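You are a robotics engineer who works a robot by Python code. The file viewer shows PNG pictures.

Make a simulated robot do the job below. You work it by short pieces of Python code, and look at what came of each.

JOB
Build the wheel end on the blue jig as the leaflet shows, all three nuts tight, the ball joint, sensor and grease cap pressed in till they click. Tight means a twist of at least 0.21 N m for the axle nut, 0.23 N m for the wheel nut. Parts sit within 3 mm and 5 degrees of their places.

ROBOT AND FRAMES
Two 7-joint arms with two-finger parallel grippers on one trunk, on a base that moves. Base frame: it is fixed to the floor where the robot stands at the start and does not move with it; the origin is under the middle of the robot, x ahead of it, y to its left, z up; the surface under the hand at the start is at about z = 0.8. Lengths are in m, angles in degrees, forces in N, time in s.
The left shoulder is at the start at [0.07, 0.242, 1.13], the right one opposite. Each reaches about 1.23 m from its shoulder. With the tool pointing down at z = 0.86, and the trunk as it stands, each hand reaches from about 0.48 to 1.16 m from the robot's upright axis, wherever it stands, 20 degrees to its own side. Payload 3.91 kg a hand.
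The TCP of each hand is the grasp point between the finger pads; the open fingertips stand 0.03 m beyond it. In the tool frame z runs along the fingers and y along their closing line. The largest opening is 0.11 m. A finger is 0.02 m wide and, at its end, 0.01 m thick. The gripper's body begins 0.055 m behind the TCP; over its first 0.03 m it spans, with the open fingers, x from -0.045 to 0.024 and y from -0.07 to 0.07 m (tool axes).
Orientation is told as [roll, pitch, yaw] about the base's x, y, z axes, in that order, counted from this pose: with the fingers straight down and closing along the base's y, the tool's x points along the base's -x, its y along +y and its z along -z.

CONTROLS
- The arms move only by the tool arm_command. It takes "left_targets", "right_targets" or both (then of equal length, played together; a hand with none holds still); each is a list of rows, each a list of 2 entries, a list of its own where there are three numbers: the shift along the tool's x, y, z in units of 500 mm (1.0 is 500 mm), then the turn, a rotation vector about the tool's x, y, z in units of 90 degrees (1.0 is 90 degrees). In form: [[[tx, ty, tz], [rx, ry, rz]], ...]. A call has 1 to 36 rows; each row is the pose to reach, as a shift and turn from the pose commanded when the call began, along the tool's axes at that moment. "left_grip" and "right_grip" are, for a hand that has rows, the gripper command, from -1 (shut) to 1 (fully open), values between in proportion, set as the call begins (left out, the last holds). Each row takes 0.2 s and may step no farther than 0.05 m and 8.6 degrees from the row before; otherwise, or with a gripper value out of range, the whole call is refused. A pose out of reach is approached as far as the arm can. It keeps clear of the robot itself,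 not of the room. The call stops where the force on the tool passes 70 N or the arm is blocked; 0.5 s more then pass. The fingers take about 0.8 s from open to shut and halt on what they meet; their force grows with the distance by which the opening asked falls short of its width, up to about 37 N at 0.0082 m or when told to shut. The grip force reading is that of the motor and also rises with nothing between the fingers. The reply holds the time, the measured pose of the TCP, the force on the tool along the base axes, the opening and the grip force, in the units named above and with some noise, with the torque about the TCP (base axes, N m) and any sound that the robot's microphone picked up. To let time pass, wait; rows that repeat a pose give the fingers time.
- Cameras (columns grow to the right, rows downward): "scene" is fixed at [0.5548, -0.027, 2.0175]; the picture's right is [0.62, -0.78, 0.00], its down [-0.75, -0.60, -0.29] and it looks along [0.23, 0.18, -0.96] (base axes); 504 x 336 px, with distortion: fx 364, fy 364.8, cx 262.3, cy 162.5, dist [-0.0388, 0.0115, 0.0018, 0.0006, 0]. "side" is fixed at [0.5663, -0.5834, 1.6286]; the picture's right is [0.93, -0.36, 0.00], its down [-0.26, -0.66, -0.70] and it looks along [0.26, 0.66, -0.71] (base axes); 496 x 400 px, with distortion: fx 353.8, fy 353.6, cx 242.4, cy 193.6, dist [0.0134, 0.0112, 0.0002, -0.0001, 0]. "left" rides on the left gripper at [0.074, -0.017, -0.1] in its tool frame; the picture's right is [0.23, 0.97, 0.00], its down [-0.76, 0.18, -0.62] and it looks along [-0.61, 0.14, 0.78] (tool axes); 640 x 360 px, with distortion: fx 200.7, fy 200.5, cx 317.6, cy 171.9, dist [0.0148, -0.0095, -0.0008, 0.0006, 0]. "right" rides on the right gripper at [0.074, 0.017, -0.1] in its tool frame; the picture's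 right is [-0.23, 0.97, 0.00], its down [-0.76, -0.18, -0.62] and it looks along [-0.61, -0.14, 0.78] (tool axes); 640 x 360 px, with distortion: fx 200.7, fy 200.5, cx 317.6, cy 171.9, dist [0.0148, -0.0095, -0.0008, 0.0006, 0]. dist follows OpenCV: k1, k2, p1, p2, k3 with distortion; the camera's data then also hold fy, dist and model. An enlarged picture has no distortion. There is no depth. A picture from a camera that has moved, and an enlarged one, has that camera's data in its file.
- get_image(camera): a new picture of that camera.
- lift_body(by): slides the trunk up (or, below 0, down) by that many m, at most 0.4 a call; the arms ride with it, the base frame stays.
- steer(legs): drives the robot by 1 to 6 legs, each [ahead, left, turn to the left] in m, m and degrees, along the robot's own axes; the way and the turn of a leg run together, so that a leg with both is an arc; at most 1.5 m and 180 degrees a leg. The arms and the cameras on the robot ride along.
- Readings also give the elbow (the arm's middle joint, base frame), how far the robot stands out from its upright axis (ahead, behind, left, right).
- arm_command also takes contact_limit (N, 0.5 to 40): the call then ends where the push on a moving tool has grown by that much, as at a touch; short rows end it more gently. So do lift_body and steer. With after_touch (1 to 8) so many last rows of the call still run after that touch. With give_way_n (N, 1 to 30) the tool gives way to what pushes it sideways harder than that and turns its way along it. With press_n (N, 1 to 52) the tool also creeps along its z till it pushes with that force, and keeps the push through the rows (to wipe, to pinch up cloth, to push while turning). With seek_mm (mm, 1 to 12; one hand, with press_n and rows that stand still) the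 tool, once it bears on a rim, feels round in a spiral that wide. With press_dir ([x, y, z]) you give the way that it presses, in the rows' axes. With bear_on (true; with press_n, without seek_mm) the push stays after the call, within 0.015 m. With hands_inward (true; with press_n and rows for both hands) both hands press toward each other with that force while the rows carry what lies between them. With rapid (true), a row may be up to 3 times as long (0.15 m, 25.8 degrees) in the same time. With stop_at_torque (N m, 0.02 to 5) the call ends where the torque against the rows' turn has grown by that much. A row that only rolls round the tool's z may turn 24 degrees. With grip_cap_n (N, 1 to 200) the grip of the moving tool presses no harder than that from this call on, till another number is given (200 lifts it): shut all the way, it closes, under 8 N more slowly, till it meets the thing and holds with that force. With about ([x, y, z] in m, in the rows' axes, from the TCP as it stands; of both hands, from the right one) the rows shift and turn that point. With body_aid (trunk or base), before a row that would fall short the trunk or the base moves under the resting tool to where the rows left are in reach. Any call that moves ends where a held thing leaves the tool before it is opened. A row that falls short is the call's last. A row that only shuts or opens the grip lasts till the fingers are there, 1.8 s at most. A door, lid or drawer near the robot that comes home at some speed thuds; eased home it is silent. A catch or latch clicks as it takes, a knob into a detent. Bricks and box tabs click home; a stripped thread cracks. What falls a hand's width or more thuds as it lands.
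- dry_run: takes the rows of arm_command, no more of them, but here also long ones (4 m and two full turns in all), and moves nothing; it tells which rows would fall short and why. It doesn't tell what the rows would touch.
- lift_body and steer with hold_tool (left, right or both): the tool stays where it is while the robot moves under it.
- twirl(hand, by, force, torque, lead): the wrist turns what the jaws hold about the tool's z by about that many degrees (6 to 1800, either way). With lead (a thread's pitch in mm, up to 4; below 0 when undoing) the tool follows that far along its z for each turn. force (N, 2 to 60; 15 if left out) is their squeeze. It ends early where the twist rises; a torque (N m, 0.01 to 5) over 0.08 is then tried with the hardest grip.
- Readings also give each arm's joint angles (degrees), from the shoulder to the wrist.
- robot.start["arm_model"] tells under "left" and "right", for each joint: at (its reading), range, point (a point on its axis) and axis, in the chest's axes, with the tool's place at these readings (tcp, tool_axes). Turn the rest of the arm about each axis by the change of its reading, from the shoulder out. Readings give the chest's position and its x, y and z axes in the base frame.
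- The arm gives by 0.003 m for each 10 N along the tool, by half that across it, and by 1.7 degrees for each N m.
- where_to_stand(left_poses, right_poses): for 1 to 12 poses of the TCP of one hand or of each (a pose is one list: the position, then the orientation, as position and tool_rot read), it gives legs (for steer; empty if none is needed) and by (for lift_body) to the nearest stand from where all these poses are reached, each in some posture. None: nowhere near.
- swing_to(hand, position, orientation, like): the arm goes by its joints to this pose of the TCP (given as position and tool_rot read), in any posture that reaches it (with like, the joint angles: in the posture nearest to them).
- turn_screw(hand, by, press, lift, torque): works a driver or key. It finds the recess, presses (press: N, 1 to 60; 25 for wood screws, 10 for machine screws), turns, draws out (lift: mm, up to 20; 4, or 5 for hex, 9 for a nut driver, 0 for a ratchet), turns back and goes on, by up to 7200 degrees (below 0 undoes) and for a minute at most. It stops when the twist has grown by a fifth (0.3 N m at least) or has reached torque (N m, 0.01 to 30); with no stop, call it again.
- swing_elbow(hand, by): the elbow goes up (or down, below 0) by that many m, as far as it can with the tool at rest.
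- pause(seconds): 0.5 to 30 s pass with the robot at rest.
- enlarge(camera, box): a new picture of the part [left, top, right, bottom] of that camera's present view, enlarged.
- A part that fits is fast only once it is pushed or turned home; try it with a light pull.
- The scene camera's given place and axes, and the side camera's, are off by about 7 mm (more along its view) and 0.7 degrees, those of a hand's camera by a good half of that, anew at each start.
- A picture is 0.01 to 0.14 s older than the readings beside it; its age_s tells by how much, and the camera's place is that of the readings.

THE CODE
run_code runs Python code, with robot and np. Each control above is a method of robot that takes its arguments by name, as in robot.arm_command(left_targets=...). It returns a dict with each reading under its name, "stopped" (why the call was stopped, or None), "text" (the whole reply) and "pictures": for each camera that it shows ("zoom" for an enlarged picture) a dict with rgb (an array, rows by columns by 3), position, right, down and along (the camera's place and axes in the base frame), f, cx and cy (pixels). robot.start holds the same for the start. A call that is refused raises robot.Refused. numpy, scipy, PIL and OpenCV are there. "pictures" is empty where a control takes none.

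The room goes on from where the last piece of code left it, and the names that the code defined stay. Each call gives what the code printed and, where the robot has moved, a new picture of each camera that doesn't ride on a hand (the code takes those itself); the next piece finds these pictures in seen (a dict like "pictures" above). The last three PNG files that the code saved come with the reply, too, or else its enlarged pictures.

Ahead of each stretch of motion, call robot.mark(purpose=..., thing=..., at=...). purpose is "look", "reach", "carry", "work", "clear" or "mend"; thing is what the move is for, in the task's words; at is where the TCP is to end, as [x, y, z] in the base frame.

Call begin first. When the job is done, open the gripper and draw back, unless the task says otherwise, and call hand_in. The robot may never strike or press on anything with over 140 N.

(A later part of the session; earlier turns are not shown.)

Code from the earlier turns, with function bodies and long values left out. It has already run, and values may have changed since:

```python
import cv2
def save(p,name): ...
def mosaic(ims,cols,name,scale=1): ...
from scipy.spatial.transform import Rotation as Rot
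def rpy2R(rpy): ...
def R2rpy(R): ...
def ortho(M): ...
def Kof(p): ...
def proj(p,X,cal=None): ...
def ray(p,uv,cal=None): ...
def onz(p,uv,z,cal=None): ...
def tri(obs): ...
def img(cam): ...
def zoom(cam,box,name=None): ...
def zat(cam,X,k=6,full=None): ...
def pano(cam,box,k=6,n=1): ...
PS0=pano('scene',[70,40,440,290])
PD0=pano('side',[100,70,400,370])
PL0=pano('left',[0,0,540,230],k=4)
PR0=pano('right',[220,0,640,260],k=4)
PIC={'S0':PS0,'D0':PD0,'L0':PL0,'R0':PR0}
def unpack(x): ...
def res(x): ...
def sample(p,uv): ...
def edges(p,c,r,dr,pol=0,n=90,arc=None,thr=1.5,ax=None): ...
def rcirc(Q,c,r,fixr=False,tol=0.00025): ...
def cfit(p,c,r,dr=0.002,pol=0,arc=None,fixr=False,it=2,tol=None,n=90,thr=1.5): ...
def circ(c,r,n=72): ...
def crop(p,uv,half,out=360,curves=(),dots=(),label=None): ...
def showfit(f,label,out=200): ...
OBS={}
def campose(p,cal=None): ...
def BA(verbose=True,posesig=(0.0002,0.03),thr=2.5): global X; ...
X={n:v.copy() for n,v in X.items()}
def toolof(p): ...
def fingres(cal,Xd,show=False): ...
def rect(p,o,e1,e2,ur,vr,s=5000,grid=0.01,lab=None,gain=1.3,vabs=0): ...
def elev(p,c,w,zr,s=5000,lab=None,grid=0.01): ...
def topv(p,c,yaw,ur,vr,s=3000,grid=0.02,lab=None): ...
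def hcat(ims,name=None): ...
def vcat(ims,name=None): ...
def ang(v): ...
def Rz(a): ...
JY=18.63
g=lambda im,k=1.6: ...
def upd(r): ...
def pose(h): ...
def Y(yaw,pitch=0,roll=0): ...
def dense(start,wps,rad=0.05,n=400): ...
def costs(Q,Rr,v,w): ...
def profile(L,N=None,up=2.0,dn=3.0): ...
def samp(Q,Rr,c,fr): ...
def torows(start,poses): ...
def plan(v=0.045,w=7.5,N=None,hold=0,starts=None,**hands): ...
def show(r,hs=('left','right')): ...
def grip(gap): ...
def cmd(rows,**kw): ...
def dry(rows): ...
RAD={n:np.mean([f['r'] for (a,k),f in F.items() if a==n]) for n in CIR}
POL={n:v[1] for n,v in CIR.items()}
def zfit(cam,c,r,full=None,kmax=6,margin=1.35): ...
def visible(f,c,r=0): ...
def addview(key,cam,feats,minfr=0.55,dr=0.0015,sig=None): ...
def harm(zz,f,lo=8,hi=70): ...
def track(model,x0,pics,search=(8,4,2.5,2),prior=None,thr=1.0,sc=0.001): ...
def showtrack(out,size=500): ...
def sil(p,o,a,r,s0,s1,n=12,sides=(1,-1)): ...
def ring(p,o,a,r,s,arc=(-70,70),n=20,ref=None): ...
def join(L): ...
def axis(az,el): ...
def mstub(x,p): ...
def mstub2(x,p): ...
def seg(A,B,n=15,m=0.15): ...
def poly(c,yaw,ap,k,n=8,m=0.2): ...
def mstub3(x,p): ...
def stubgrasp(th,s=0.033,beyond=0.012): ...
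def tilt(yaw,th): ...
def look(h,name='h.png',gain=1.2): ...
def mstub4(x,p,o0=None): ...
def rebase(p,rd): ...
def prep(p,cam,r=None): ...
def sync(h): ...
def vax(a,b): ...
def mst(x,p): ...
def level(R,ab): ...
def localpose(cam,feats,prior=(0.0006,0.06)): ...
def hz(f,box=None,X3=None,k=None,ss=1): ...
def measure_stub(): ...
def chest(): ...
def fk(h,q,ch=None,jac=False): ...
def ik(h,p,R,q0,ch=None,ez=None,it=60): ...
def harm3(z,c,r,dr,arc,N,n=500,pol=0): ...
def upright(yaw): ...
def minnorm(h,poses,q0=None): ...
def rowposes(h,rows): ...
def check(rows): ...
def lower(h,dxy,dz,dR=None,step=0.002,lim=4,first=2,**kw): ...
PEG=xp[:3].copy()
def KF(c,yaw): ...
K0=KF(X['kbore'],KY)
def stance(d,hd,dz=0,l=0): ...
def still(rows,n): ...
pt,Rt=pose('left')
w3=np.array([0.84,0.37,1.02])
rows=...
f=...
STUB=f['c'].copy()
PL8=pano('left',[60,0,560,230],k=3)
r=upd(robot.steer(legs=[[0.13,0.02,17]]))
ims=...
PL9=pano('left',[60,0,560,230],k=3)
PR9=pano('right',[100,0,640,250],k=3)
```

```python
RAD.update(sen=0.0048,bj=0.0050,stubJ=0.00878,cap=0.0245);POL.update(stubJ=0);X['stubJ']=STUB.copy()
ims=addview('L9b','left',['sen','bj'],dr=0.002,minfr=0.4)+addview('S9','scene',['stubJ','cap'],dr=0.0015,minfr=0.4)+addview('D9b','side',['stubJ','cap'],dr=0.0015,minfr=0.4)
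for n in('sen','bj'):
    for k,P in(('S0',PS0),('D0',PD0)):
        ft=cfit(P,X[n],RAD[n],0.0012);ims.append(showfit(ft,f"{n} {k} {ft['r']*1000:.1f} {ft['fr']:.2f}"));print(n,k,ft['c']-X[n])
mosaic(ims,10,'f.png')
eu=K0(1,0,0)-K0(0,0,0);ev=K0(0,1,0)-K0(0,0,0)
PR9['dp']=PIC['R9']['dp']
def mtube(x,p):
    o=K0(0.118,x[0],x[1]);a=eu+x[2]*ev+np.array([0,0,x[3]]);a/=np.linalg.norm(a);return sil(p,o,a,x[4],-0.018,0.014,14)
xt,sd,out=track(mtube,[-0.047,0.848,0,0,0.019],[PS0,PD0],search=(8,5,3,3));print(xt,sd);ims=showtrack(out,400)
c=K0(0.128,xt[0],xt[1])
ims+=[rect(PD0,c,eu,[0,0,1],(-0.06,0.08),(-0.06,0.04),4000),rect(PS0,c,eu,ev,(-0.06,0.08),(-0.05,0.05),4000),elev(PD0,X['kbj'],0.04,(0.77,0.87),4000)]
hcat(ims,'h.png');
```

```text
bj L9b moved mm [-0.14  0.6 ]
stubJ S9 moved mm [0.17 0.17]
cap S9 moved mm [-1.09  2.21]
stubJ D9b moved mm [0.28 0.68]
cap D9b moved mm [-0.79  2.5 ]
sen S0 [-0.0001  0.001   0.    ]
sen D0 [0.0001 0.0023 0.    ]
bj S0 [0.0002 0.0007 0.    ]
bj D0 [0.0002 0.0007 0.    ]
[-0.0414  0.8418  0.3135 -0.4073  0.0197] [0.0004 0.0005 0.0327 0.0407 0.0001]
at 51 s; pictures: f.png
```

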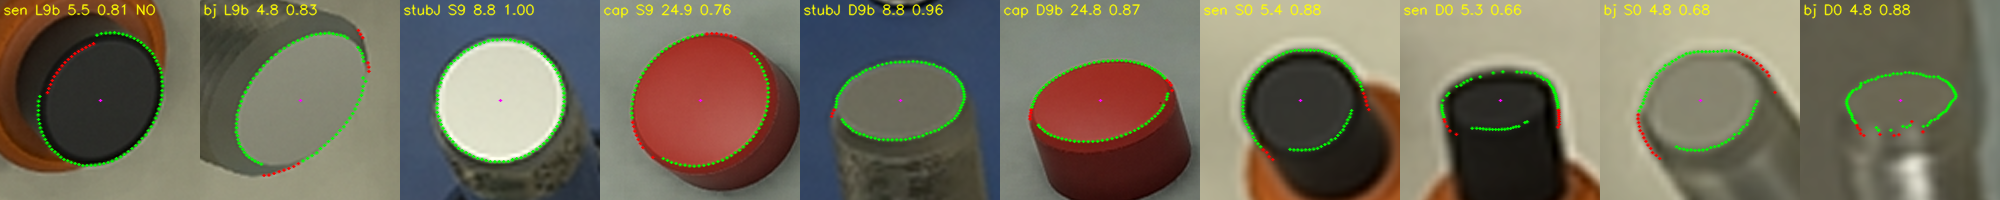

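View /workdir/runs/start0/h.png

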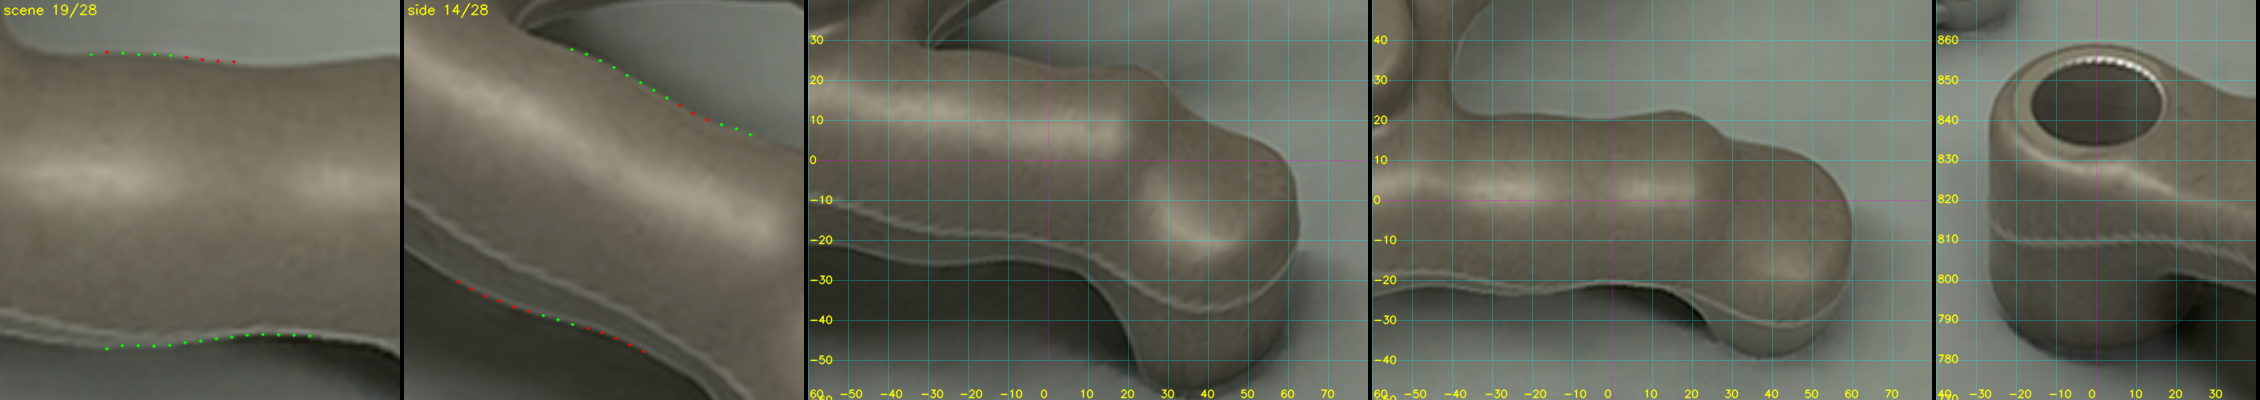

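```python
for k in [('cap','S0'),('cap','D0'),('sen','S0'),('sen','D0'),('bj','S0'),('bj','D0')]: OBS[k]=(OBS[k][0],3.0)
BA(False,posesig=(0.0006,0.05))
xp,sd,out=track(lambda x,p:poly(x[:3],x[3],x[4],4),[*PEG,np.radians(JY),0.0083],[PS0,PL0,PR0],search=(3,2));PEG=xp[:3].copy();print(PEG,X['stubJ'])
dK=ang(X['cupA']-PEG)-ang(X['kbj']-X['kbore']);KY=JY-dK;K0=KF(X['kbore'],KY);KJ=KF(PEG,JY)
gl=np.array([*X['kbj'][:2],0.845]);gr=K0(0.124,-0.044,0.856);RK=Y(KY-90)
rows=plan(left=[(gl+[0,0,0.09],RK,0.04),(gl,RK)],right=[(gr+[0,0,0.11],RK,0.06),(gr,RK)],v=0.04,hold=1)
if check(rows):
    robot.mark(purpose='reach',thing='knuckle',at=gl.tolist())
    r=cmd(rows,left_grip=grip(0.074),right_grip=grip(0.06));print(gl,gr,r['left_elbow'],r['right_elbow'])
    La=img('left');Ra=img('right');mosaic([g(La['rgb'],1.3),g(Ra['rgb'],1.3)],1,'h.png',2)
```

```text
[0.7089 0.2658 0.8222] [0.7094 0.2655 0.9639]
left 17 rows; end q [ 81.  39. -98.  80.  85. -75. -28.] margin [ 80.  62.  49.  52.  74.  29. 144.] elbow end [0.45 0.72 1.16] min z 1.16
right 17 rows; end q [  75.   11.  -84.   51. -104.   84.  -70.] margin [81. 34. 63. 26. 60. 10. 71.] elbow end [ 0.79 -0.08  1.11] min z 1.11
every row is in reach
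t 55.6 stopped: None [("left joints allow a turn about the tool's z of", [140.0, -200.0]), ("right joints allow a turn about the tool's z of", [240.0, -100.0]), ('stops so far', 1)]
  left [0.9039, 0.5476, 0.8449] [0.2, -0.1, -52.8] F [-0.4, -0.2, 0.6] T [-0.01, 0.02, -0.01] gap 0.0741 0.1 q [80.8, 39.7, -97.0, 82.0, 83.9, -75.9, -26.4]
  right [1.0821, 0.3158, 0.8591] [0.1, 0.1, -52.6] F [-0.4, 0.4, -0.2] T [-0.05, -0.02, -0.01] gap 0.0598 0.0 q [77.4, 13.0, -87.2, 55.3, -100.4, 82.3, -67.6]
[0.9057 0.5479 0.845 ] [1.0826 0.3176 0.856 ] [0.4435, 0.7233, 1.1675] [0.79, -0.1008, 1.1311]
at 56 s; pictures: scene, side, h.png
```

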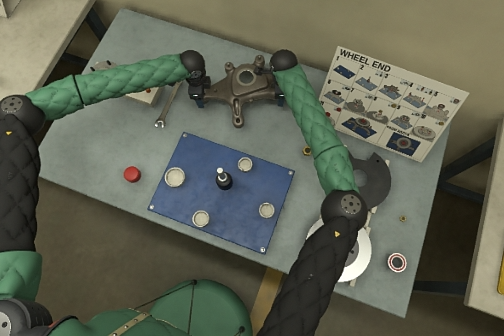

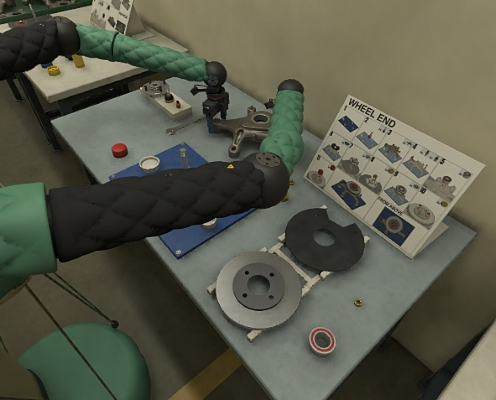

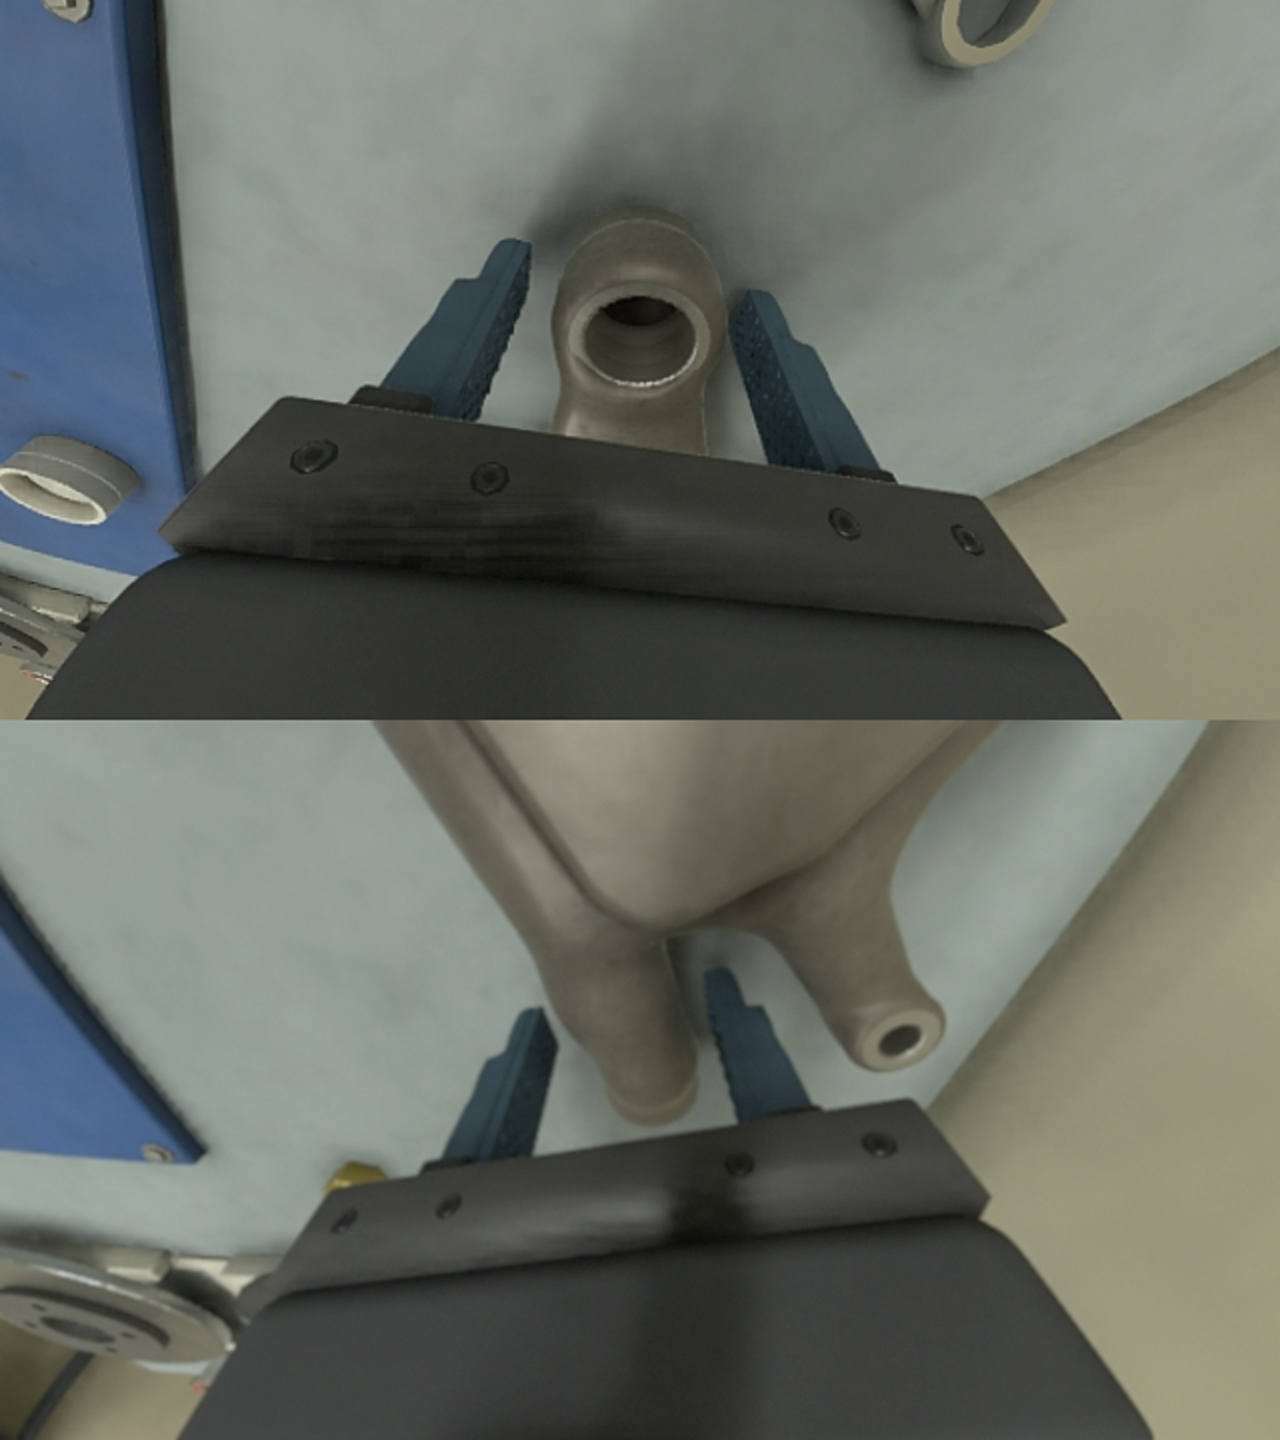

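```python
ims=addview('La','left',['kbj'],dr=0.003)+addview('Ra','right',['ksen'],dr=0.003)
rows=plan(left=[(gl,RK)],right=[(gr+[0,0,0.001],RK)],N=1,hold=4)
r=cmd(rows,left_grip=-1,right_grip=-1)
Lb=img('left');Rb=img('right')
if r['left_finger_force']>30 and r['right_finger_force']>30:
    robot.mark(purpose='carry',thing='knuckle',at=KJ(-.166,-.045,0.869).tolist())
    pl,Rl=pose('left');pr,Rr=pose('right')
    r=cmd(plan(left=[(pl+[0,0,0.018],Rl)],right=[(pr+[0,0,0.018],Rr)],N=5,hold=3))
    Lc=img('left');Rc=img('right');mosaic([g(i['rgb'],1.3) for i in(Lb,Lc,Rb,Rc)],2,'h.png',1.5)
```

```text
kbj La moved mm [-0.59 -0.43]
ksen Ra moved mm [-0.36  0.21]
t 56.9 stopped: None [('left_mean force', [-3.0, -0.05, 0.55]), ('right_mean force', [1.51, -0.49, 1.83]), ("left joints allow a turn about the tool's z of", [140.0, -200.0]), ("right joints allow a turn about the tool's z of", [240.0, -100.0]), ('stops so far', 1)]
  left [0.9061, 0.5468, 0.8449] [0.0, 0.0, -52.9] F [-0.3, 0.6, 0.7] T [-0.29, 0.53, -0.17] gap 0.0528 36.8 q [80.7, 39.5, -96.9, 81.7, 84.0, -76.0, -26.7]
  right [1.0837, 0.3172, 0.857] [0.1, 0.0, -52.2] F [2.0, -1.4, 1.7] T [-0.05, 0.29, 0.42] gap 0.0432 35.7 q [77.4, 12.6, -87.3, 54.6, -100.5, 82.2, -68.2]
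t 58.5 stopped: None [('left_mean force', [-0.02, 3.27, -13.49]), ('right_mean force', [-0.52, -3.25, -17.63]), ("left joints allow a turn about the tool's z of", [140.0, -200.0]), ("right joints allow a turn about the tool's z of", [240.0, -100.0]), ('stops so far', 1)]
  left [0.9066, 0.5478, 0.862] [-1.1, 0.0, -52.9] F [0.6, 3.5, -14.1] T [-0.45, 0.4, -0.03] gap 0.0527 36.7 q [81.6, 40.1, -95.9, 82.6, 85.3, -77.9, -26.8]
  right [1.0829, 0.3171, 0.8733] [-0.5, 0.1, -51.9] F [1.1, -4.9, -18.3] T [0.02, 0.12, 0.6] gap 0.0429 35.1 q [78.4, 13.4, -87.0, 56.4, -99.9, 83.7, -67.7]
at 59 s; pictures: scene, side, h.png
```

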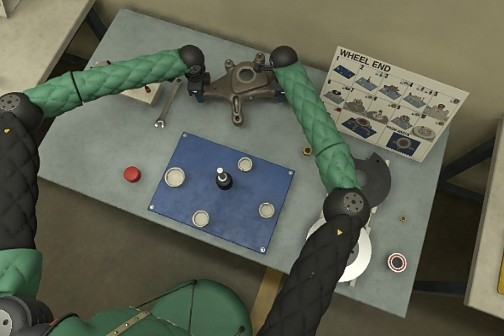

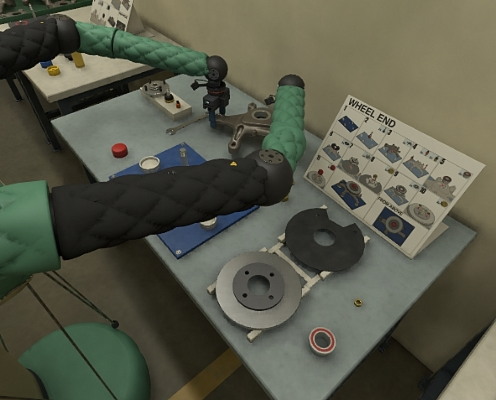

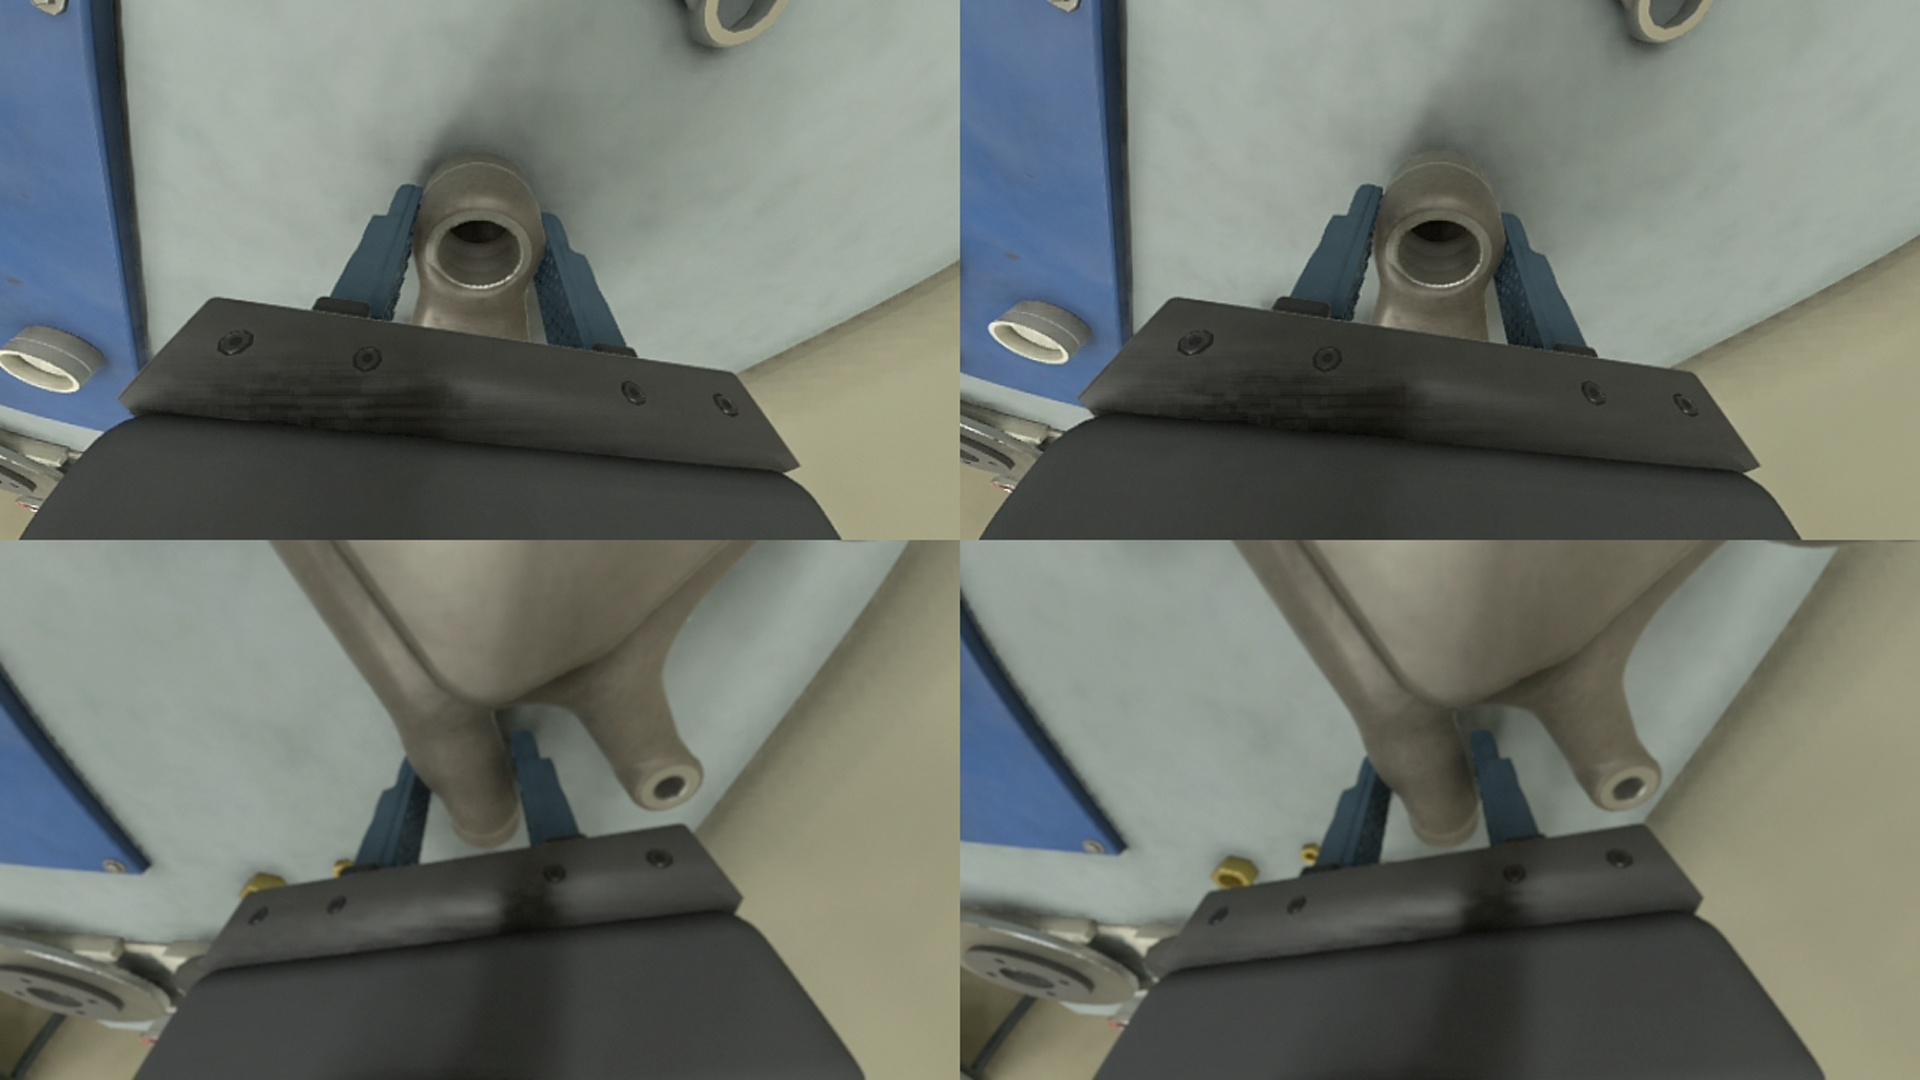

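```python
BA(False,posesig=(0.0006,0.05))
KB=X['kbore'].copy();KM={n:Rz(-KY)@(X[n]-KB) for n in('kbore','kbj','ksen','kp1','kp2')};print(KM)
KR=dict(kbore=0.036,kbj=0.0164,ksen=0.0055)
def rb(x,R0_): return Rot.from_rotvec(x[3:6]).as_matrix()@R0_
def knuckle(c0,R0_,views,search=(10,6,4,2.5,2),prior=(0.004,0.03)):
    pics=[]
    for f,ns in views:
        for n in ns:
            c=c0+R0_@KM[n]
            if not visible(f,c): continue
            z=zfit(f['cam'],c,KR[n]+0.002,f);z['dp']=f.get('dp',np.zeros(6));z['n']=n;z['ss']=1 if f['cam'] in('scene','side') else 3;pics.append(z)
    def m(x,p):
        R=rb(x,R0_);return ring(p,x[:3]+R@KM[p['n']],R[:,2],KR[p['n']],0,(-180,174),60 if p['n']=='kbore' else 36)
    x,sd,out=track(m,[*c0,0,0,0],pics,search=search,prior=np.array([prior[0]]*3+[prior[1]]*3))
    R=rb(x,R0_);print('knuckle',x[:3],'tilt',np.degrees(R[:2,2]),'yaw',ang(R[:,0]),'sd',sd*1000)
    return x[:3],R,showtrack(out,250)
Sx=img('scene');Dx=img('side')
kc,kR,ims=knuckle(KB+[0,0,0.016],Rz(KY),[(Sx,['kbore','kbj','ksen']),(Dx,['kbore']),(Lc,['kbj']),(Rc,['ksen'])]);print(KB,KY);hcat(ims,'f.png');
```

```text
{'kbore': array([0., 0., 0.]), 'kbj': array([-0.0457,  0.1663, -0.0408]), 'ksen': array([ 0.033 , -0.128 , -0.0144]), 'kp1': array([0.047 , 0.0667, 0.0087]), 'kp2': array([ 0.0813, -0.0448,  0.0087])}
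knuckle [1.0439 0.4428 0.9002] tilt [1.2822 0.6365] yaw 36.782181874297336 sd [0.0652 0.0602 0.0694 1.8213 1.3655 0.372 ]
[1.0425 0.443  0.8849] 37.21029687921485
at 59 s; pictures: f.png
```

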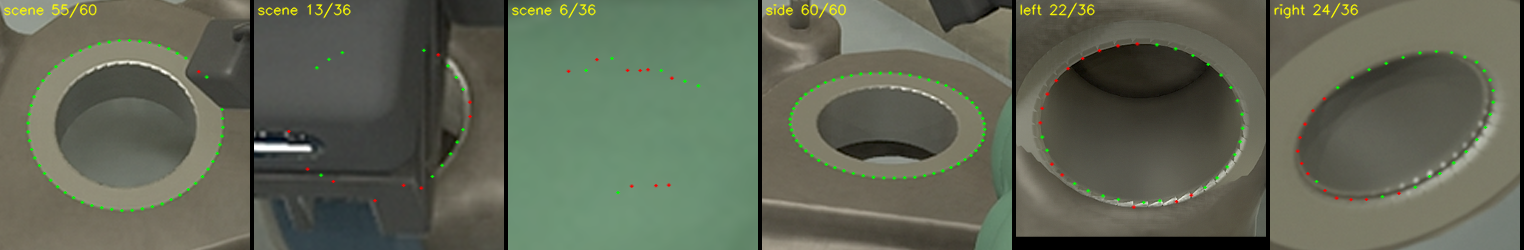

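```python
RC={'left':RK.copy(),'right':RK.copy()}   # commanded orientation
def wrows(h,poses):
    p0,R0_=pose(h);Rc=RC[h]
    return [[(Rc.T@(p-p0)/0.5).tolist(),(Rc.T@Rot.from_matrix(R@R0_.T).as_rotvec()/(np.pi/2)).tolist()] for p,R in poses]
def carry2(c,R,wps,v=0.025,w=4,N=None,hold=1):
    Q,Rr=dense((c,R),wps);fr=np.r_[profile(costs(Q,Rr,v,w).sum(),N,up=3,dn=4),[1]*hold];P=samp(Q,Rr,costs(Q,Rr,v,w),fr);rows={}
    for h in('left','right'):
        p0,R0_=pose(h);rows[h+'_targets']=wrows(h,[(cc+RR@R.T@(p0-c),RR@R.T@R0_) for cc,RR in P])
    return rows,P
_cmd=cmd
def cmd(rows,**kw):
    r=_cmd(rows,**kw)
    for h in('left','right'):
        if h+'_targets' in rows:
            if r['stopped'] is None: RC[h]=RC[h]@Rot.from_rotvec(np.array(rows[h+'_targets'][-1][1])*np.pi/2).as_matrix()
            else: RC[h]=pose(h)[1]
    return r
SJ=X['stubJ'].copy();KT=np.array([*(0.5*(SJ+PEG))[:2],0.909])
rows,P=carry2(kc,kR,[(np.array([kc[0]-0.02,kc[1]-0.01,1.072]),None,0.12),(np.array([*KT[:2],1.072]),Rz(JY),0.045),(np.array([*KT[:2],1.02]),Rz(JY))])
for cc,RR in P:
    ft=cc+RR@np.array([-0.146,0.025,-0.087]);print(np.round(cc,3),'front foot',np.round(ft,3),round(np.linalg.norm((ft-SJ)[:2]),3))
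if check(rows):
    r=cmd(rows);print(r['left_elbow'],r['right_elbow'])
    Lc=img('left');Rc=img('right');mosaic([g(i['rgb'],1.3) for i in(Lc,Rc)],2,'h.png',1.5)
```

```text
[1.043 0.443 0.904] front foot [0.909 0.375 0.821] 0.228
[1.042 0.442 0.916] front foot [0.908 0.375 0.833] 0.226
[1.04  0.441 0.937] front foot [0.905 0.375 0.853] 0.224
[1.037 0.439 0.961] front foot [0.901 0.376 0.877] 0.221
[1.032 0.437 0.985] front foot [0.895 0.376 0.901] 0.216
[1.024 0.433 1.007] front foot [0.886 0.374 0.923] 0.208
[1.013 0.427 1.028] front foot [0.874 0.371 0.944] 0.195
[0.997 0.419 1.046] front foot [0.858 0.365 0.961] 0.179
[0.979 0.409 1.058] front foot [0.838 0.358 0.974] 0.159
[0.959 0.398 1.067] front foot [0.817 0.35  0.982] 0.137
[0.937 0.387 1.071] front foot [0.795 0.341 0.986] 0.115
[0.916 0.375 1.072] front foot [0.773 0.332 0.987] 0.092
[0.894 0.364 1.072] front foot [0.751 0.323 0.986] 0.071
[0.873 0.352 1.072] front foot [0.729 0.313 0.986] 0.052
[0.851 0.341 1.072] front foot [0.707 0.304 0.986] 0.039
[0.829 0.33  1.072] front foot [0.685 0.295 0.986] 0.038
[0.808 0.318 1.072] front foot [0.663 0.285 0.986] 0.05
[0.786 0.307 1.072] front foot [0.641 0.276 0.986] 0.069
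[0.765 0.295 1.072] front foot [0.619 0.267 0.985] 0.09
[0.743 0.284 1.072] front foot [0.597 0.257 0.985] 0.113
[0.723 0.273 1.064] front foot [0.576 0.249 0.977] 0.134
[0.712 0.267 1.047] front foot [0.565 0.244 0.96 ] 0.145
[0.709 0.266 1.032] front foot [0.563 0.243 0.945] 0.148
[0.709 0.266 1.023] front foot [0.563 0.243 0.936] 0.148
[0.709 0.266 1.02 ] front foot [0.563 0.243 0.933] 0.148
[0.709 0.266 1.02 ] front foot [0.563 0.243 0.933] 0.148
left 26 rows; end q [ 88.  58. -95. 131.  83. -84. -14.] margin [ 79.  63.  51.  13.  74.  27. 142.] elbow end [0.31 0.81 1.22] min z 1.17
right 26 rows; end q [ 79.  42. -85. 128. -99.  93.  -8.] margin [ 85.  35.  60.  16.  64.  19. 103.] elbow end [ 0.77 -0.37  1.16] min z 1.13
every row is in reach
t 64.1 stopped: None [("left joints allow a turn about the tool's z of", [150.0, -180.0]), ("right joints allow a turn about the tool's z of", [180.0, -160.0]), ('stops so far', 1)]
  left [0.6135, 0.4087, 0.9848] [0.1, 0.0, -70.7] F [0.0, 6.2, -13.9] T [-0.14, 0.62, 0.12] gap 0.0527 37.1 q [88.9, 57.3, -96.7, 131.6, 83.9, -84.6, -13.3]
  right [0.7056, 0.1347, 0.9936] [1.2, -0.9, -70.5] F [0.2, -7.2, -18.1] T [-0.11, 0.01, 0.48] gap 0.0429 34.8 q [78.8, 41.4, -84.2, 128.0, -99.5, 94.4, -6.6]
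[0.2998, 0.803, 1.2317] [0.7663, -0.3641, 1.1622]
at 64 s; pictures: scene, side, h.png
```

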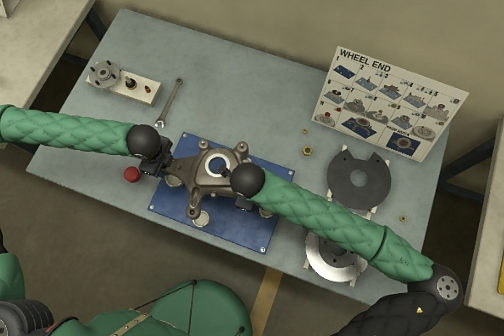

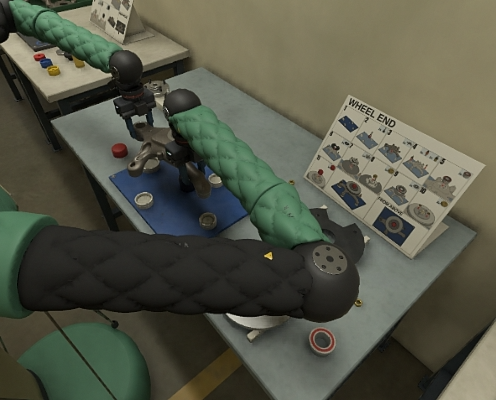

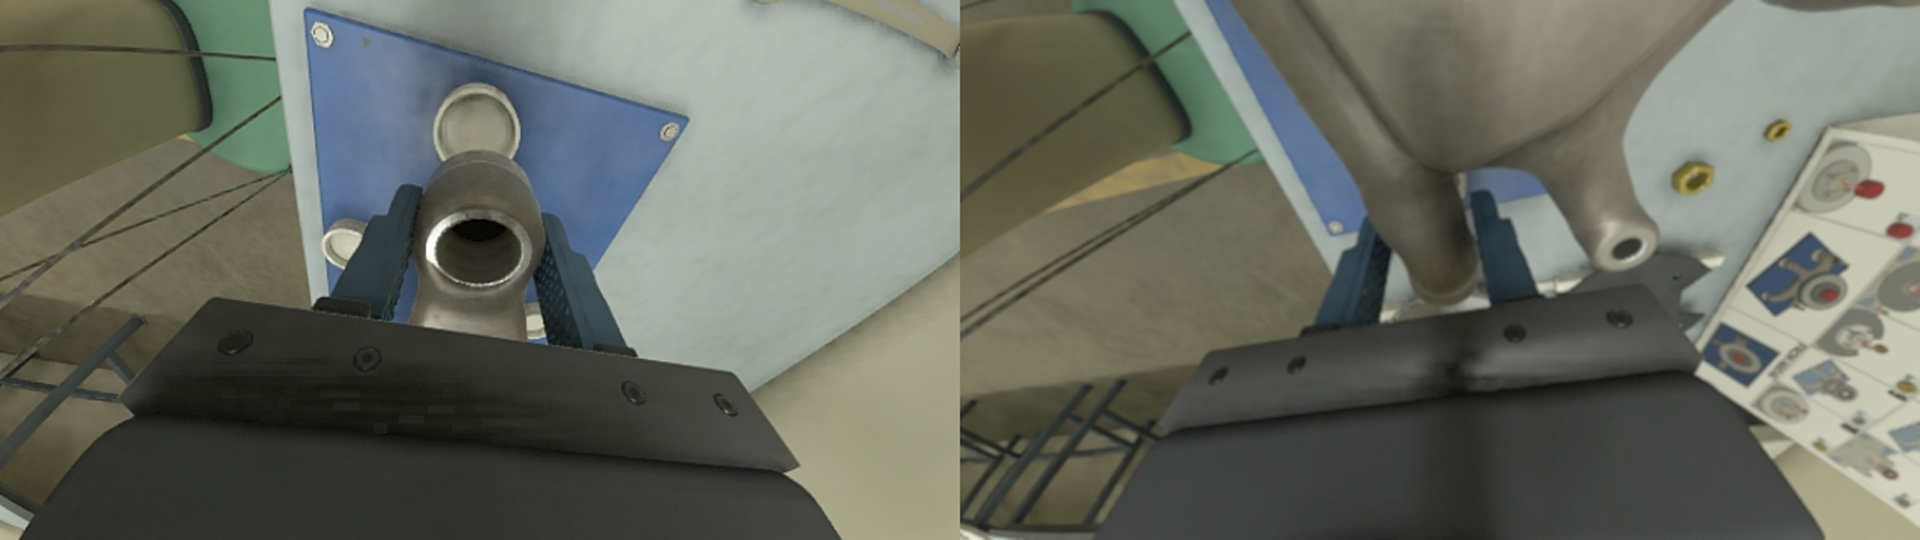

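```python
KR.update(kp1=0.003,kp2=0.003)
def kmeas(c0,R0_,lf=('cupA','cupD'),rf=('nutA','nut1')):
    fl=localpose('left',lf);fr=localpose('right',rf);Sx=img('scene')
    kc,kR,ims=knuckle(c0,R0_,[(Sx,['kbore','kp1','kp2']),(fl,['kbj']),(fr,['ksen'])])
    print('off mm',(kc-KT)*1000,'yaw err',ang(kR[:,0])-JY,'kbj-cupA',(kc+kR@KM['kbj']-X['cupA'])*1000)
    z=zat('scene',kc,4,Sx);vcat([hcat(ims),hcat([cv2.resize(g(z['rgb']),None,fx=1.5,fy=1.5),g(zat('side',kc-[0,0,0.08],3)['rgb'])])],'f.png');return kc,kR
kc,kR=kmeas(np.array([*KT[:2],1.02]),Rz(JY))
```

```text
left ['cupA', 'cupD'] dp [-0.13 -0.18  0.36] [0.011 0.004 0.003] res [-0.3  0.2  0.2 -0.3]
right ['nutA', 'nut1'] dp [-0.05 -0.53  0.25] [ 0.008 -0.024 -0.035] res [ 0.7 -0.1 -0.7 -0.1]
knuckle [0.7084 0.2649 1.0223] tilt [ 0.6873 -0.8478] yaw 18.28869449870281 sd [0.055  0.0558 0.088  2.03   2.5685 0.5783]
off mm [ -0.7322  -0.6625 113.2592] yaw err -0.34130550129718884 kbj-cupA [ -0.2489   0.598  153.1479]
at 64 s; pictures: f.png
```

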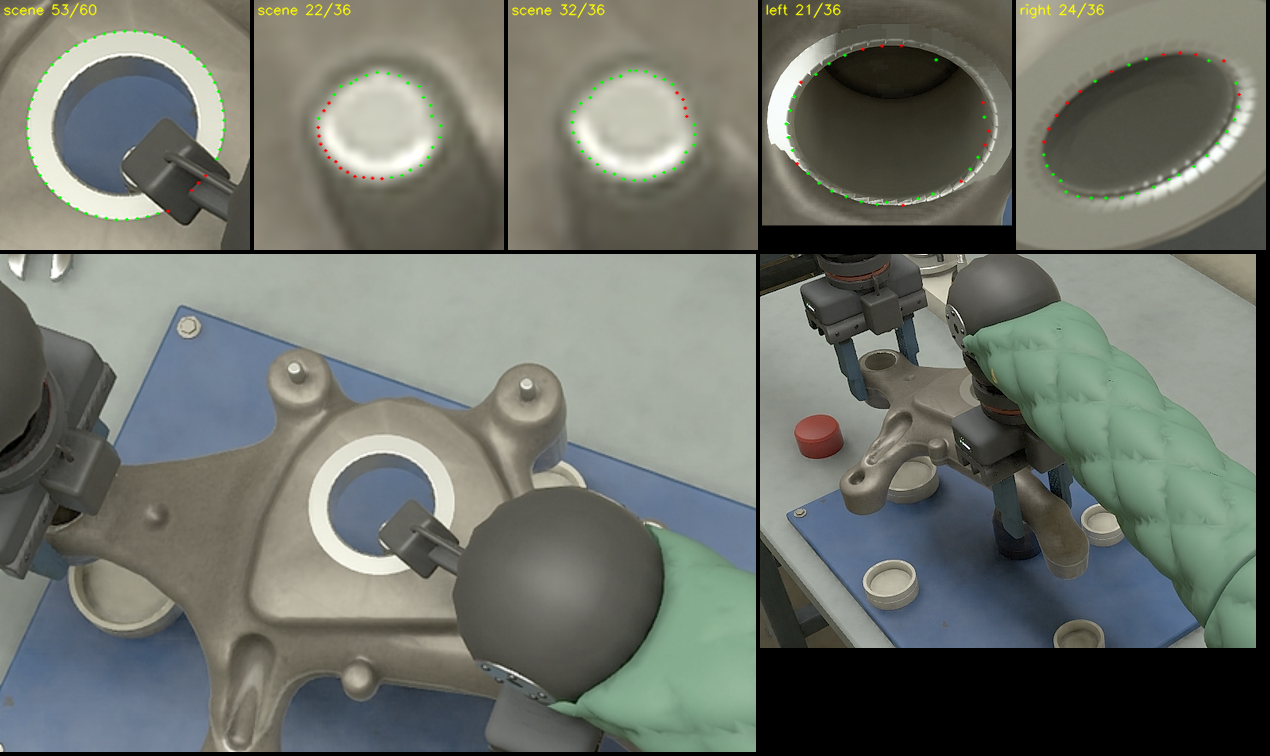

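```python
rows,P=carry2(kc,kR,[(np.array([*KT[:2],0.99]),Rz(JY)),(np.array([*KT[:2],0.926]),Rz(JY))],v=0.016)
if check(rows):
    r=cmd(rows);kc,kR=kmeas(np.array([*KT[:2],0.926]),Rz(JY),rf=('nutA','nut1','cupB'))
    Lc=img('left');Rc=img('right');mosaic([g(i['rgb'],1.3) for i in(Lc,Rc)],2,'h.png',1.5)
```

```text
left 11 rows; end q [  81.   56. -101.  128.   74.  -77.  -14.] margin [ 82.  79.  46.  14.  80.  31. 158.] elbow end [0.31 0.8  1.18] min z 1.18
right 11 rows; end q [  73.   41.  -90.  124. -109.   90.   -9.] margin [ 92.  64.  57.  17.  55.  21. 163.] elbow end [ 0.76 -0.36  1.11] min z 1.11
every row is in reach
t 66.5 stopped: None [("left joints allow a turn about the tool's z of", [160.0, -190.0]), ("right joints allow a turn about the tool's z of", [190.0, -170.0]), ('stops so far', 1)]
  left [0.6135, 0.4096, 0.8851] [0.3, -1.0, -70.3] F [0.0, 5.9, -13.8] T [-0.12, 0.56, 0.15] gap 0.0527 37.1 q [81.5, 56.3, -100.8, 128.9, 74.1, -78.1, -12.9]
  right [0.707, 0.1352, 0.8982] [1.4, -1.4, -70.1] F [-0.5, -5.4, -16.5] T [-0.04, 0.11, 0.49] gap 0.0429 34.2 q [73.1, 41.1, -89.4, 125.5, -108.8, 89.9, -8.3]
left [] dp [0. 0. 0.] [0. 0. 0.] res []
right ['nutA', 'nut1'] dp [ 0.74 -0.21 -0.18] [-0.005  0.014 -0.023] res [ 0.9  0.1 -0.5 -0.2]
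knuckle [0.7096 0.2661 0.9251] tilt [-1.3817 -0.9103] yaw 18.467064087688037 sd [0.0624 0.0718 0.095  2.0314 3.0759 0.5517]
off mm [ 0.4612  0.5342 16.0535] yaw err -0.16293591231196203 kbj-cupA [ 1.929   1.5497 52.6404]
at 67 s; pictures: scene, side, f.png, h.png
```

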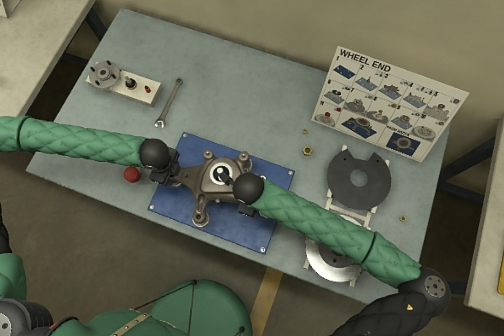

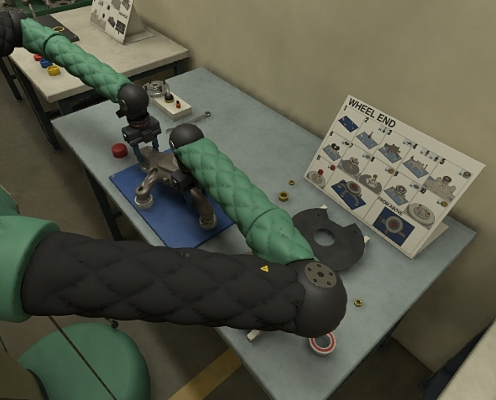

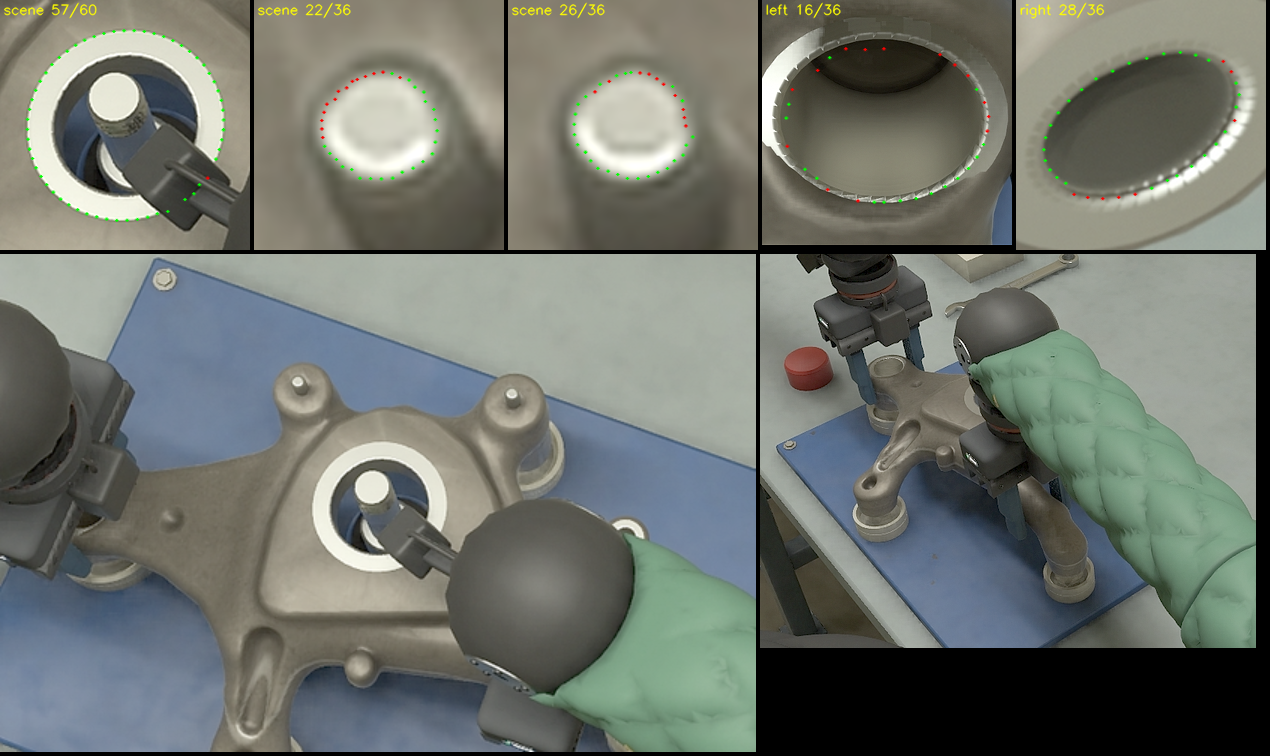

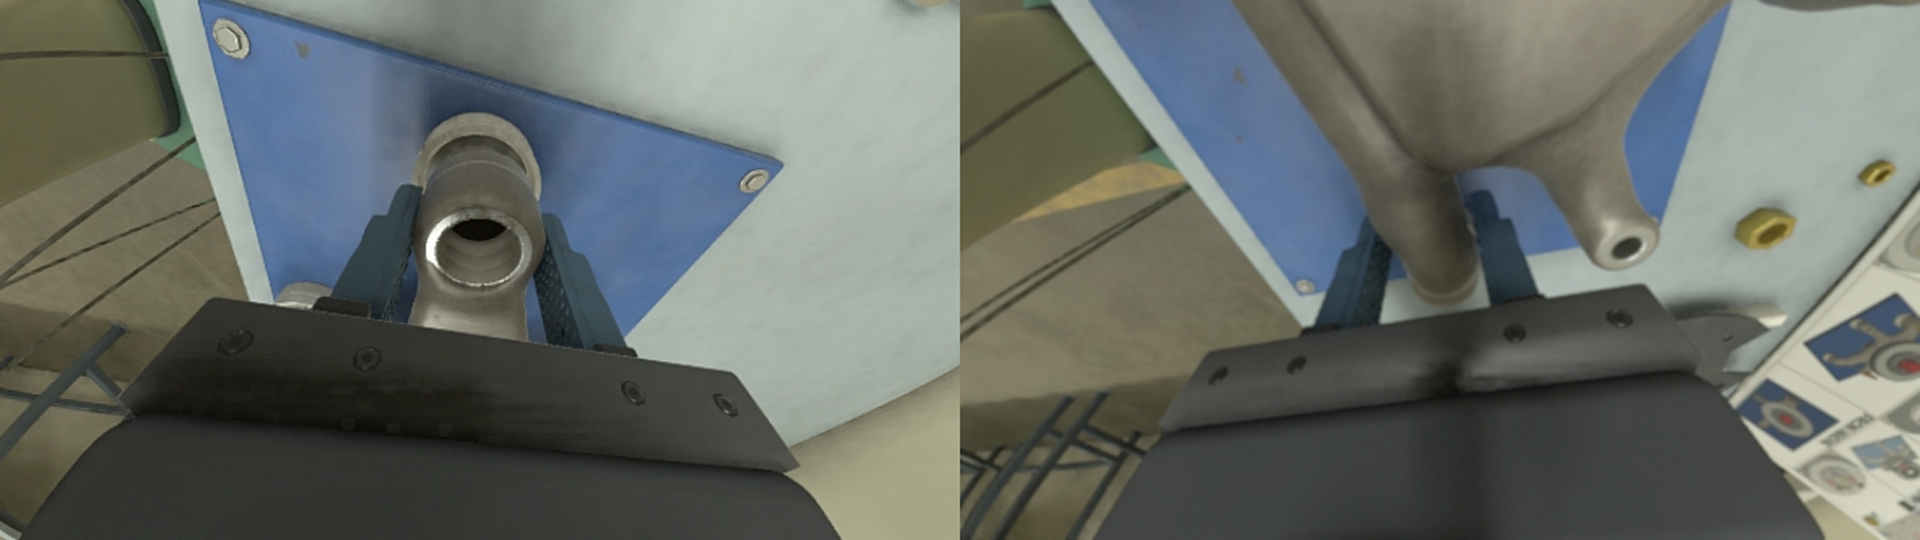

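```python
d=(KT-kc)*[1,1,0]*0.8
rows={h+'_targets':wrows(h,[(pose(h)[0]+d*min(1,i/2)-[0,0,0.002*i],pose(h)[1]) for i in range(1,12)]) for h in('left','right')}
r=cmd(rows,contact_limit=10)
```

```text
t 69.0 stopped: stopped in row 10 (left hand): the force on the tool changed by as much as was asked; the commanded pose now lies on the row's line, as far along as the tool got [("left joints allow a turn about the tool's z of", [160.0, -190.0]), ("right joints allow a turn about the tool's z of", [190.0, -170.0]), ('stops so far', 1), ('stopped in row 10 (left hand)', "the force on the tool changed by as much as was asked; the commanded pose now lies on the row's line, as far along as the tool got")]
  left [0.6136, 0.4091, 0.8708] [0.0, -0.9, -70.3] F [0.0, 3.0, -15.1] T [-0.16, 0.31, 0.02] gap 0.0527 37.0 q [80.1, 56.0, -101.2, 128.1, 73.0, -77.4, -13.0]
  right [0.7084, 0.1364, 0.8818] [1.4, -1.1, -69.9] F [-0.8, -3.5, -17.5] T [0.08, 0.36, 0.46] gap 0.0429 34.4 q [72.0, 41.0, -90.1, 124.8, -110.2, 88.8, -8.8]
at 69 s; pictures: scene, side
```

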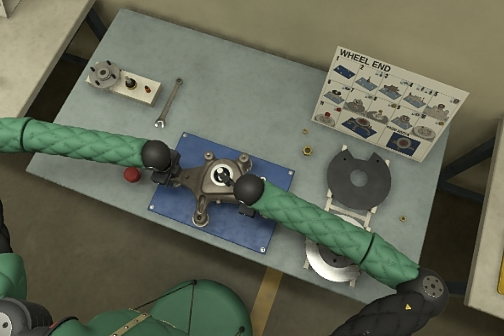

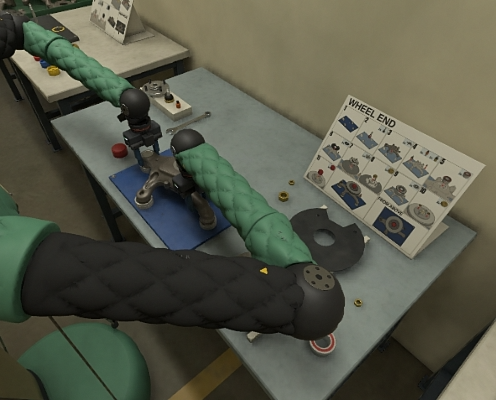

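```python
Sx=img('scene')
def kflat(z0):
    z=zat('scene',[*KT[:2],z0],6,Sx);f=cfit(z,[*KT[:2],z0],0.036,0.002);ims=[showfit(f,'',300)];o=[f['c']]
    for n in('kp1','kp2'):
        c=f['c']+Rz(JY)@KM[n];zz=zat('scene',c,6,Sx);ff=cfit(zz,c,0.003,0.0015);o.append(ff['c']);ims.append(showfit(ff,'',300))
        print(n,'yaw err',ang(ff['c']-f['c'])-ang(Rz(JY)@KM[n]),(ff['c']-c)*1000)
    ft=cfit(z,X['stubJ'],0.00878,0.002,-1);print('bore',f['c'],'stub',ft['c'],'peg',PEG);hcat(ims,'f.png');return f['c'],ft['c']
kb,sj=kflat(0.910)
```

```text
kp1 yaw err -0.19217773179104825 [ 0.2325 -0.1771  0.    ]
kp2 yaw err -0.005685882105543882 [-0.2519  0.0361  0.    ]
bore [0.7098 0.2661 0.91  ] stub [0.7093 0.2655 0.9639] peg [0.7089 0.2658 0.8222]
at 69 s; pictures: f.png
```

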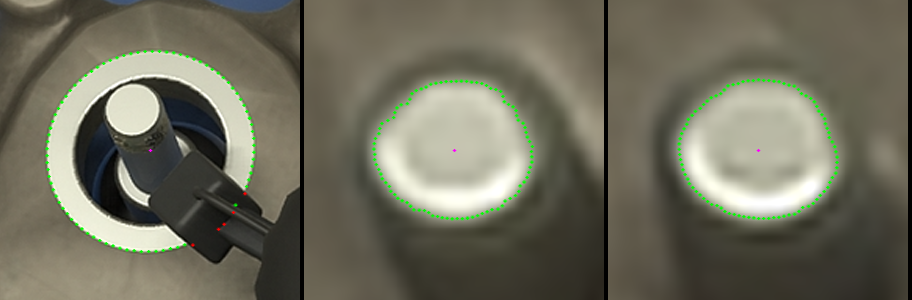

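```python
d=np.array([-0.0006,-0.0005,0])
rows={h+'_targets':wrows(h,[(pose(h)[0]+d-[0,0,z],pose(h)[1]) for z in (0,0.001,0.002,0.003,0.004,0.004)]) for h in('left','right')}
r=cmd(rows)
kb,sj=kflat(0.909)
```

```text
t 70.4 stopped: None [("left joints allow a turn about the tool's z of", [160.0, -190.0]), ("right joints allow a turn about the tool's z of", [190.0, -170.0]), ('stops so far', 1)]
  left [0.6127, 0.4091, 0.87] [0.0, -0.7, -70.3] F [-0.4, 8.9, -3.2] T [-0.3, 1.4, -0.14] gap 0.0527 36.7 q [80.0, 55.9, -101.2, 127.9, 72.8, -77.6, -13.0]
  right [0.7069, 0.1358, 0.8822] [1.6, -1.6, -70.1] F [-2.1, -9.5, -6.9] T [-0.05, -0.36, 0.42] gap 0.0429 34.8 q [71.9, 40.8, -90.3, 124.6, -110.4, 89.2, -8.5]
kp1 yaw err -0.29360125203243115 [ 0.3888 -0.1588  0.    ]
kp2 yaw err -0.1156305146257548 [-0.2389 -0.1468  0.    ]
bore [0.7088 0.2659 0.909 ] stub [0.7093 0.2654 0.9639] peg [0.7089 0.2658 0.8222]
at 70 s; pictures: scene, side, f.png
```

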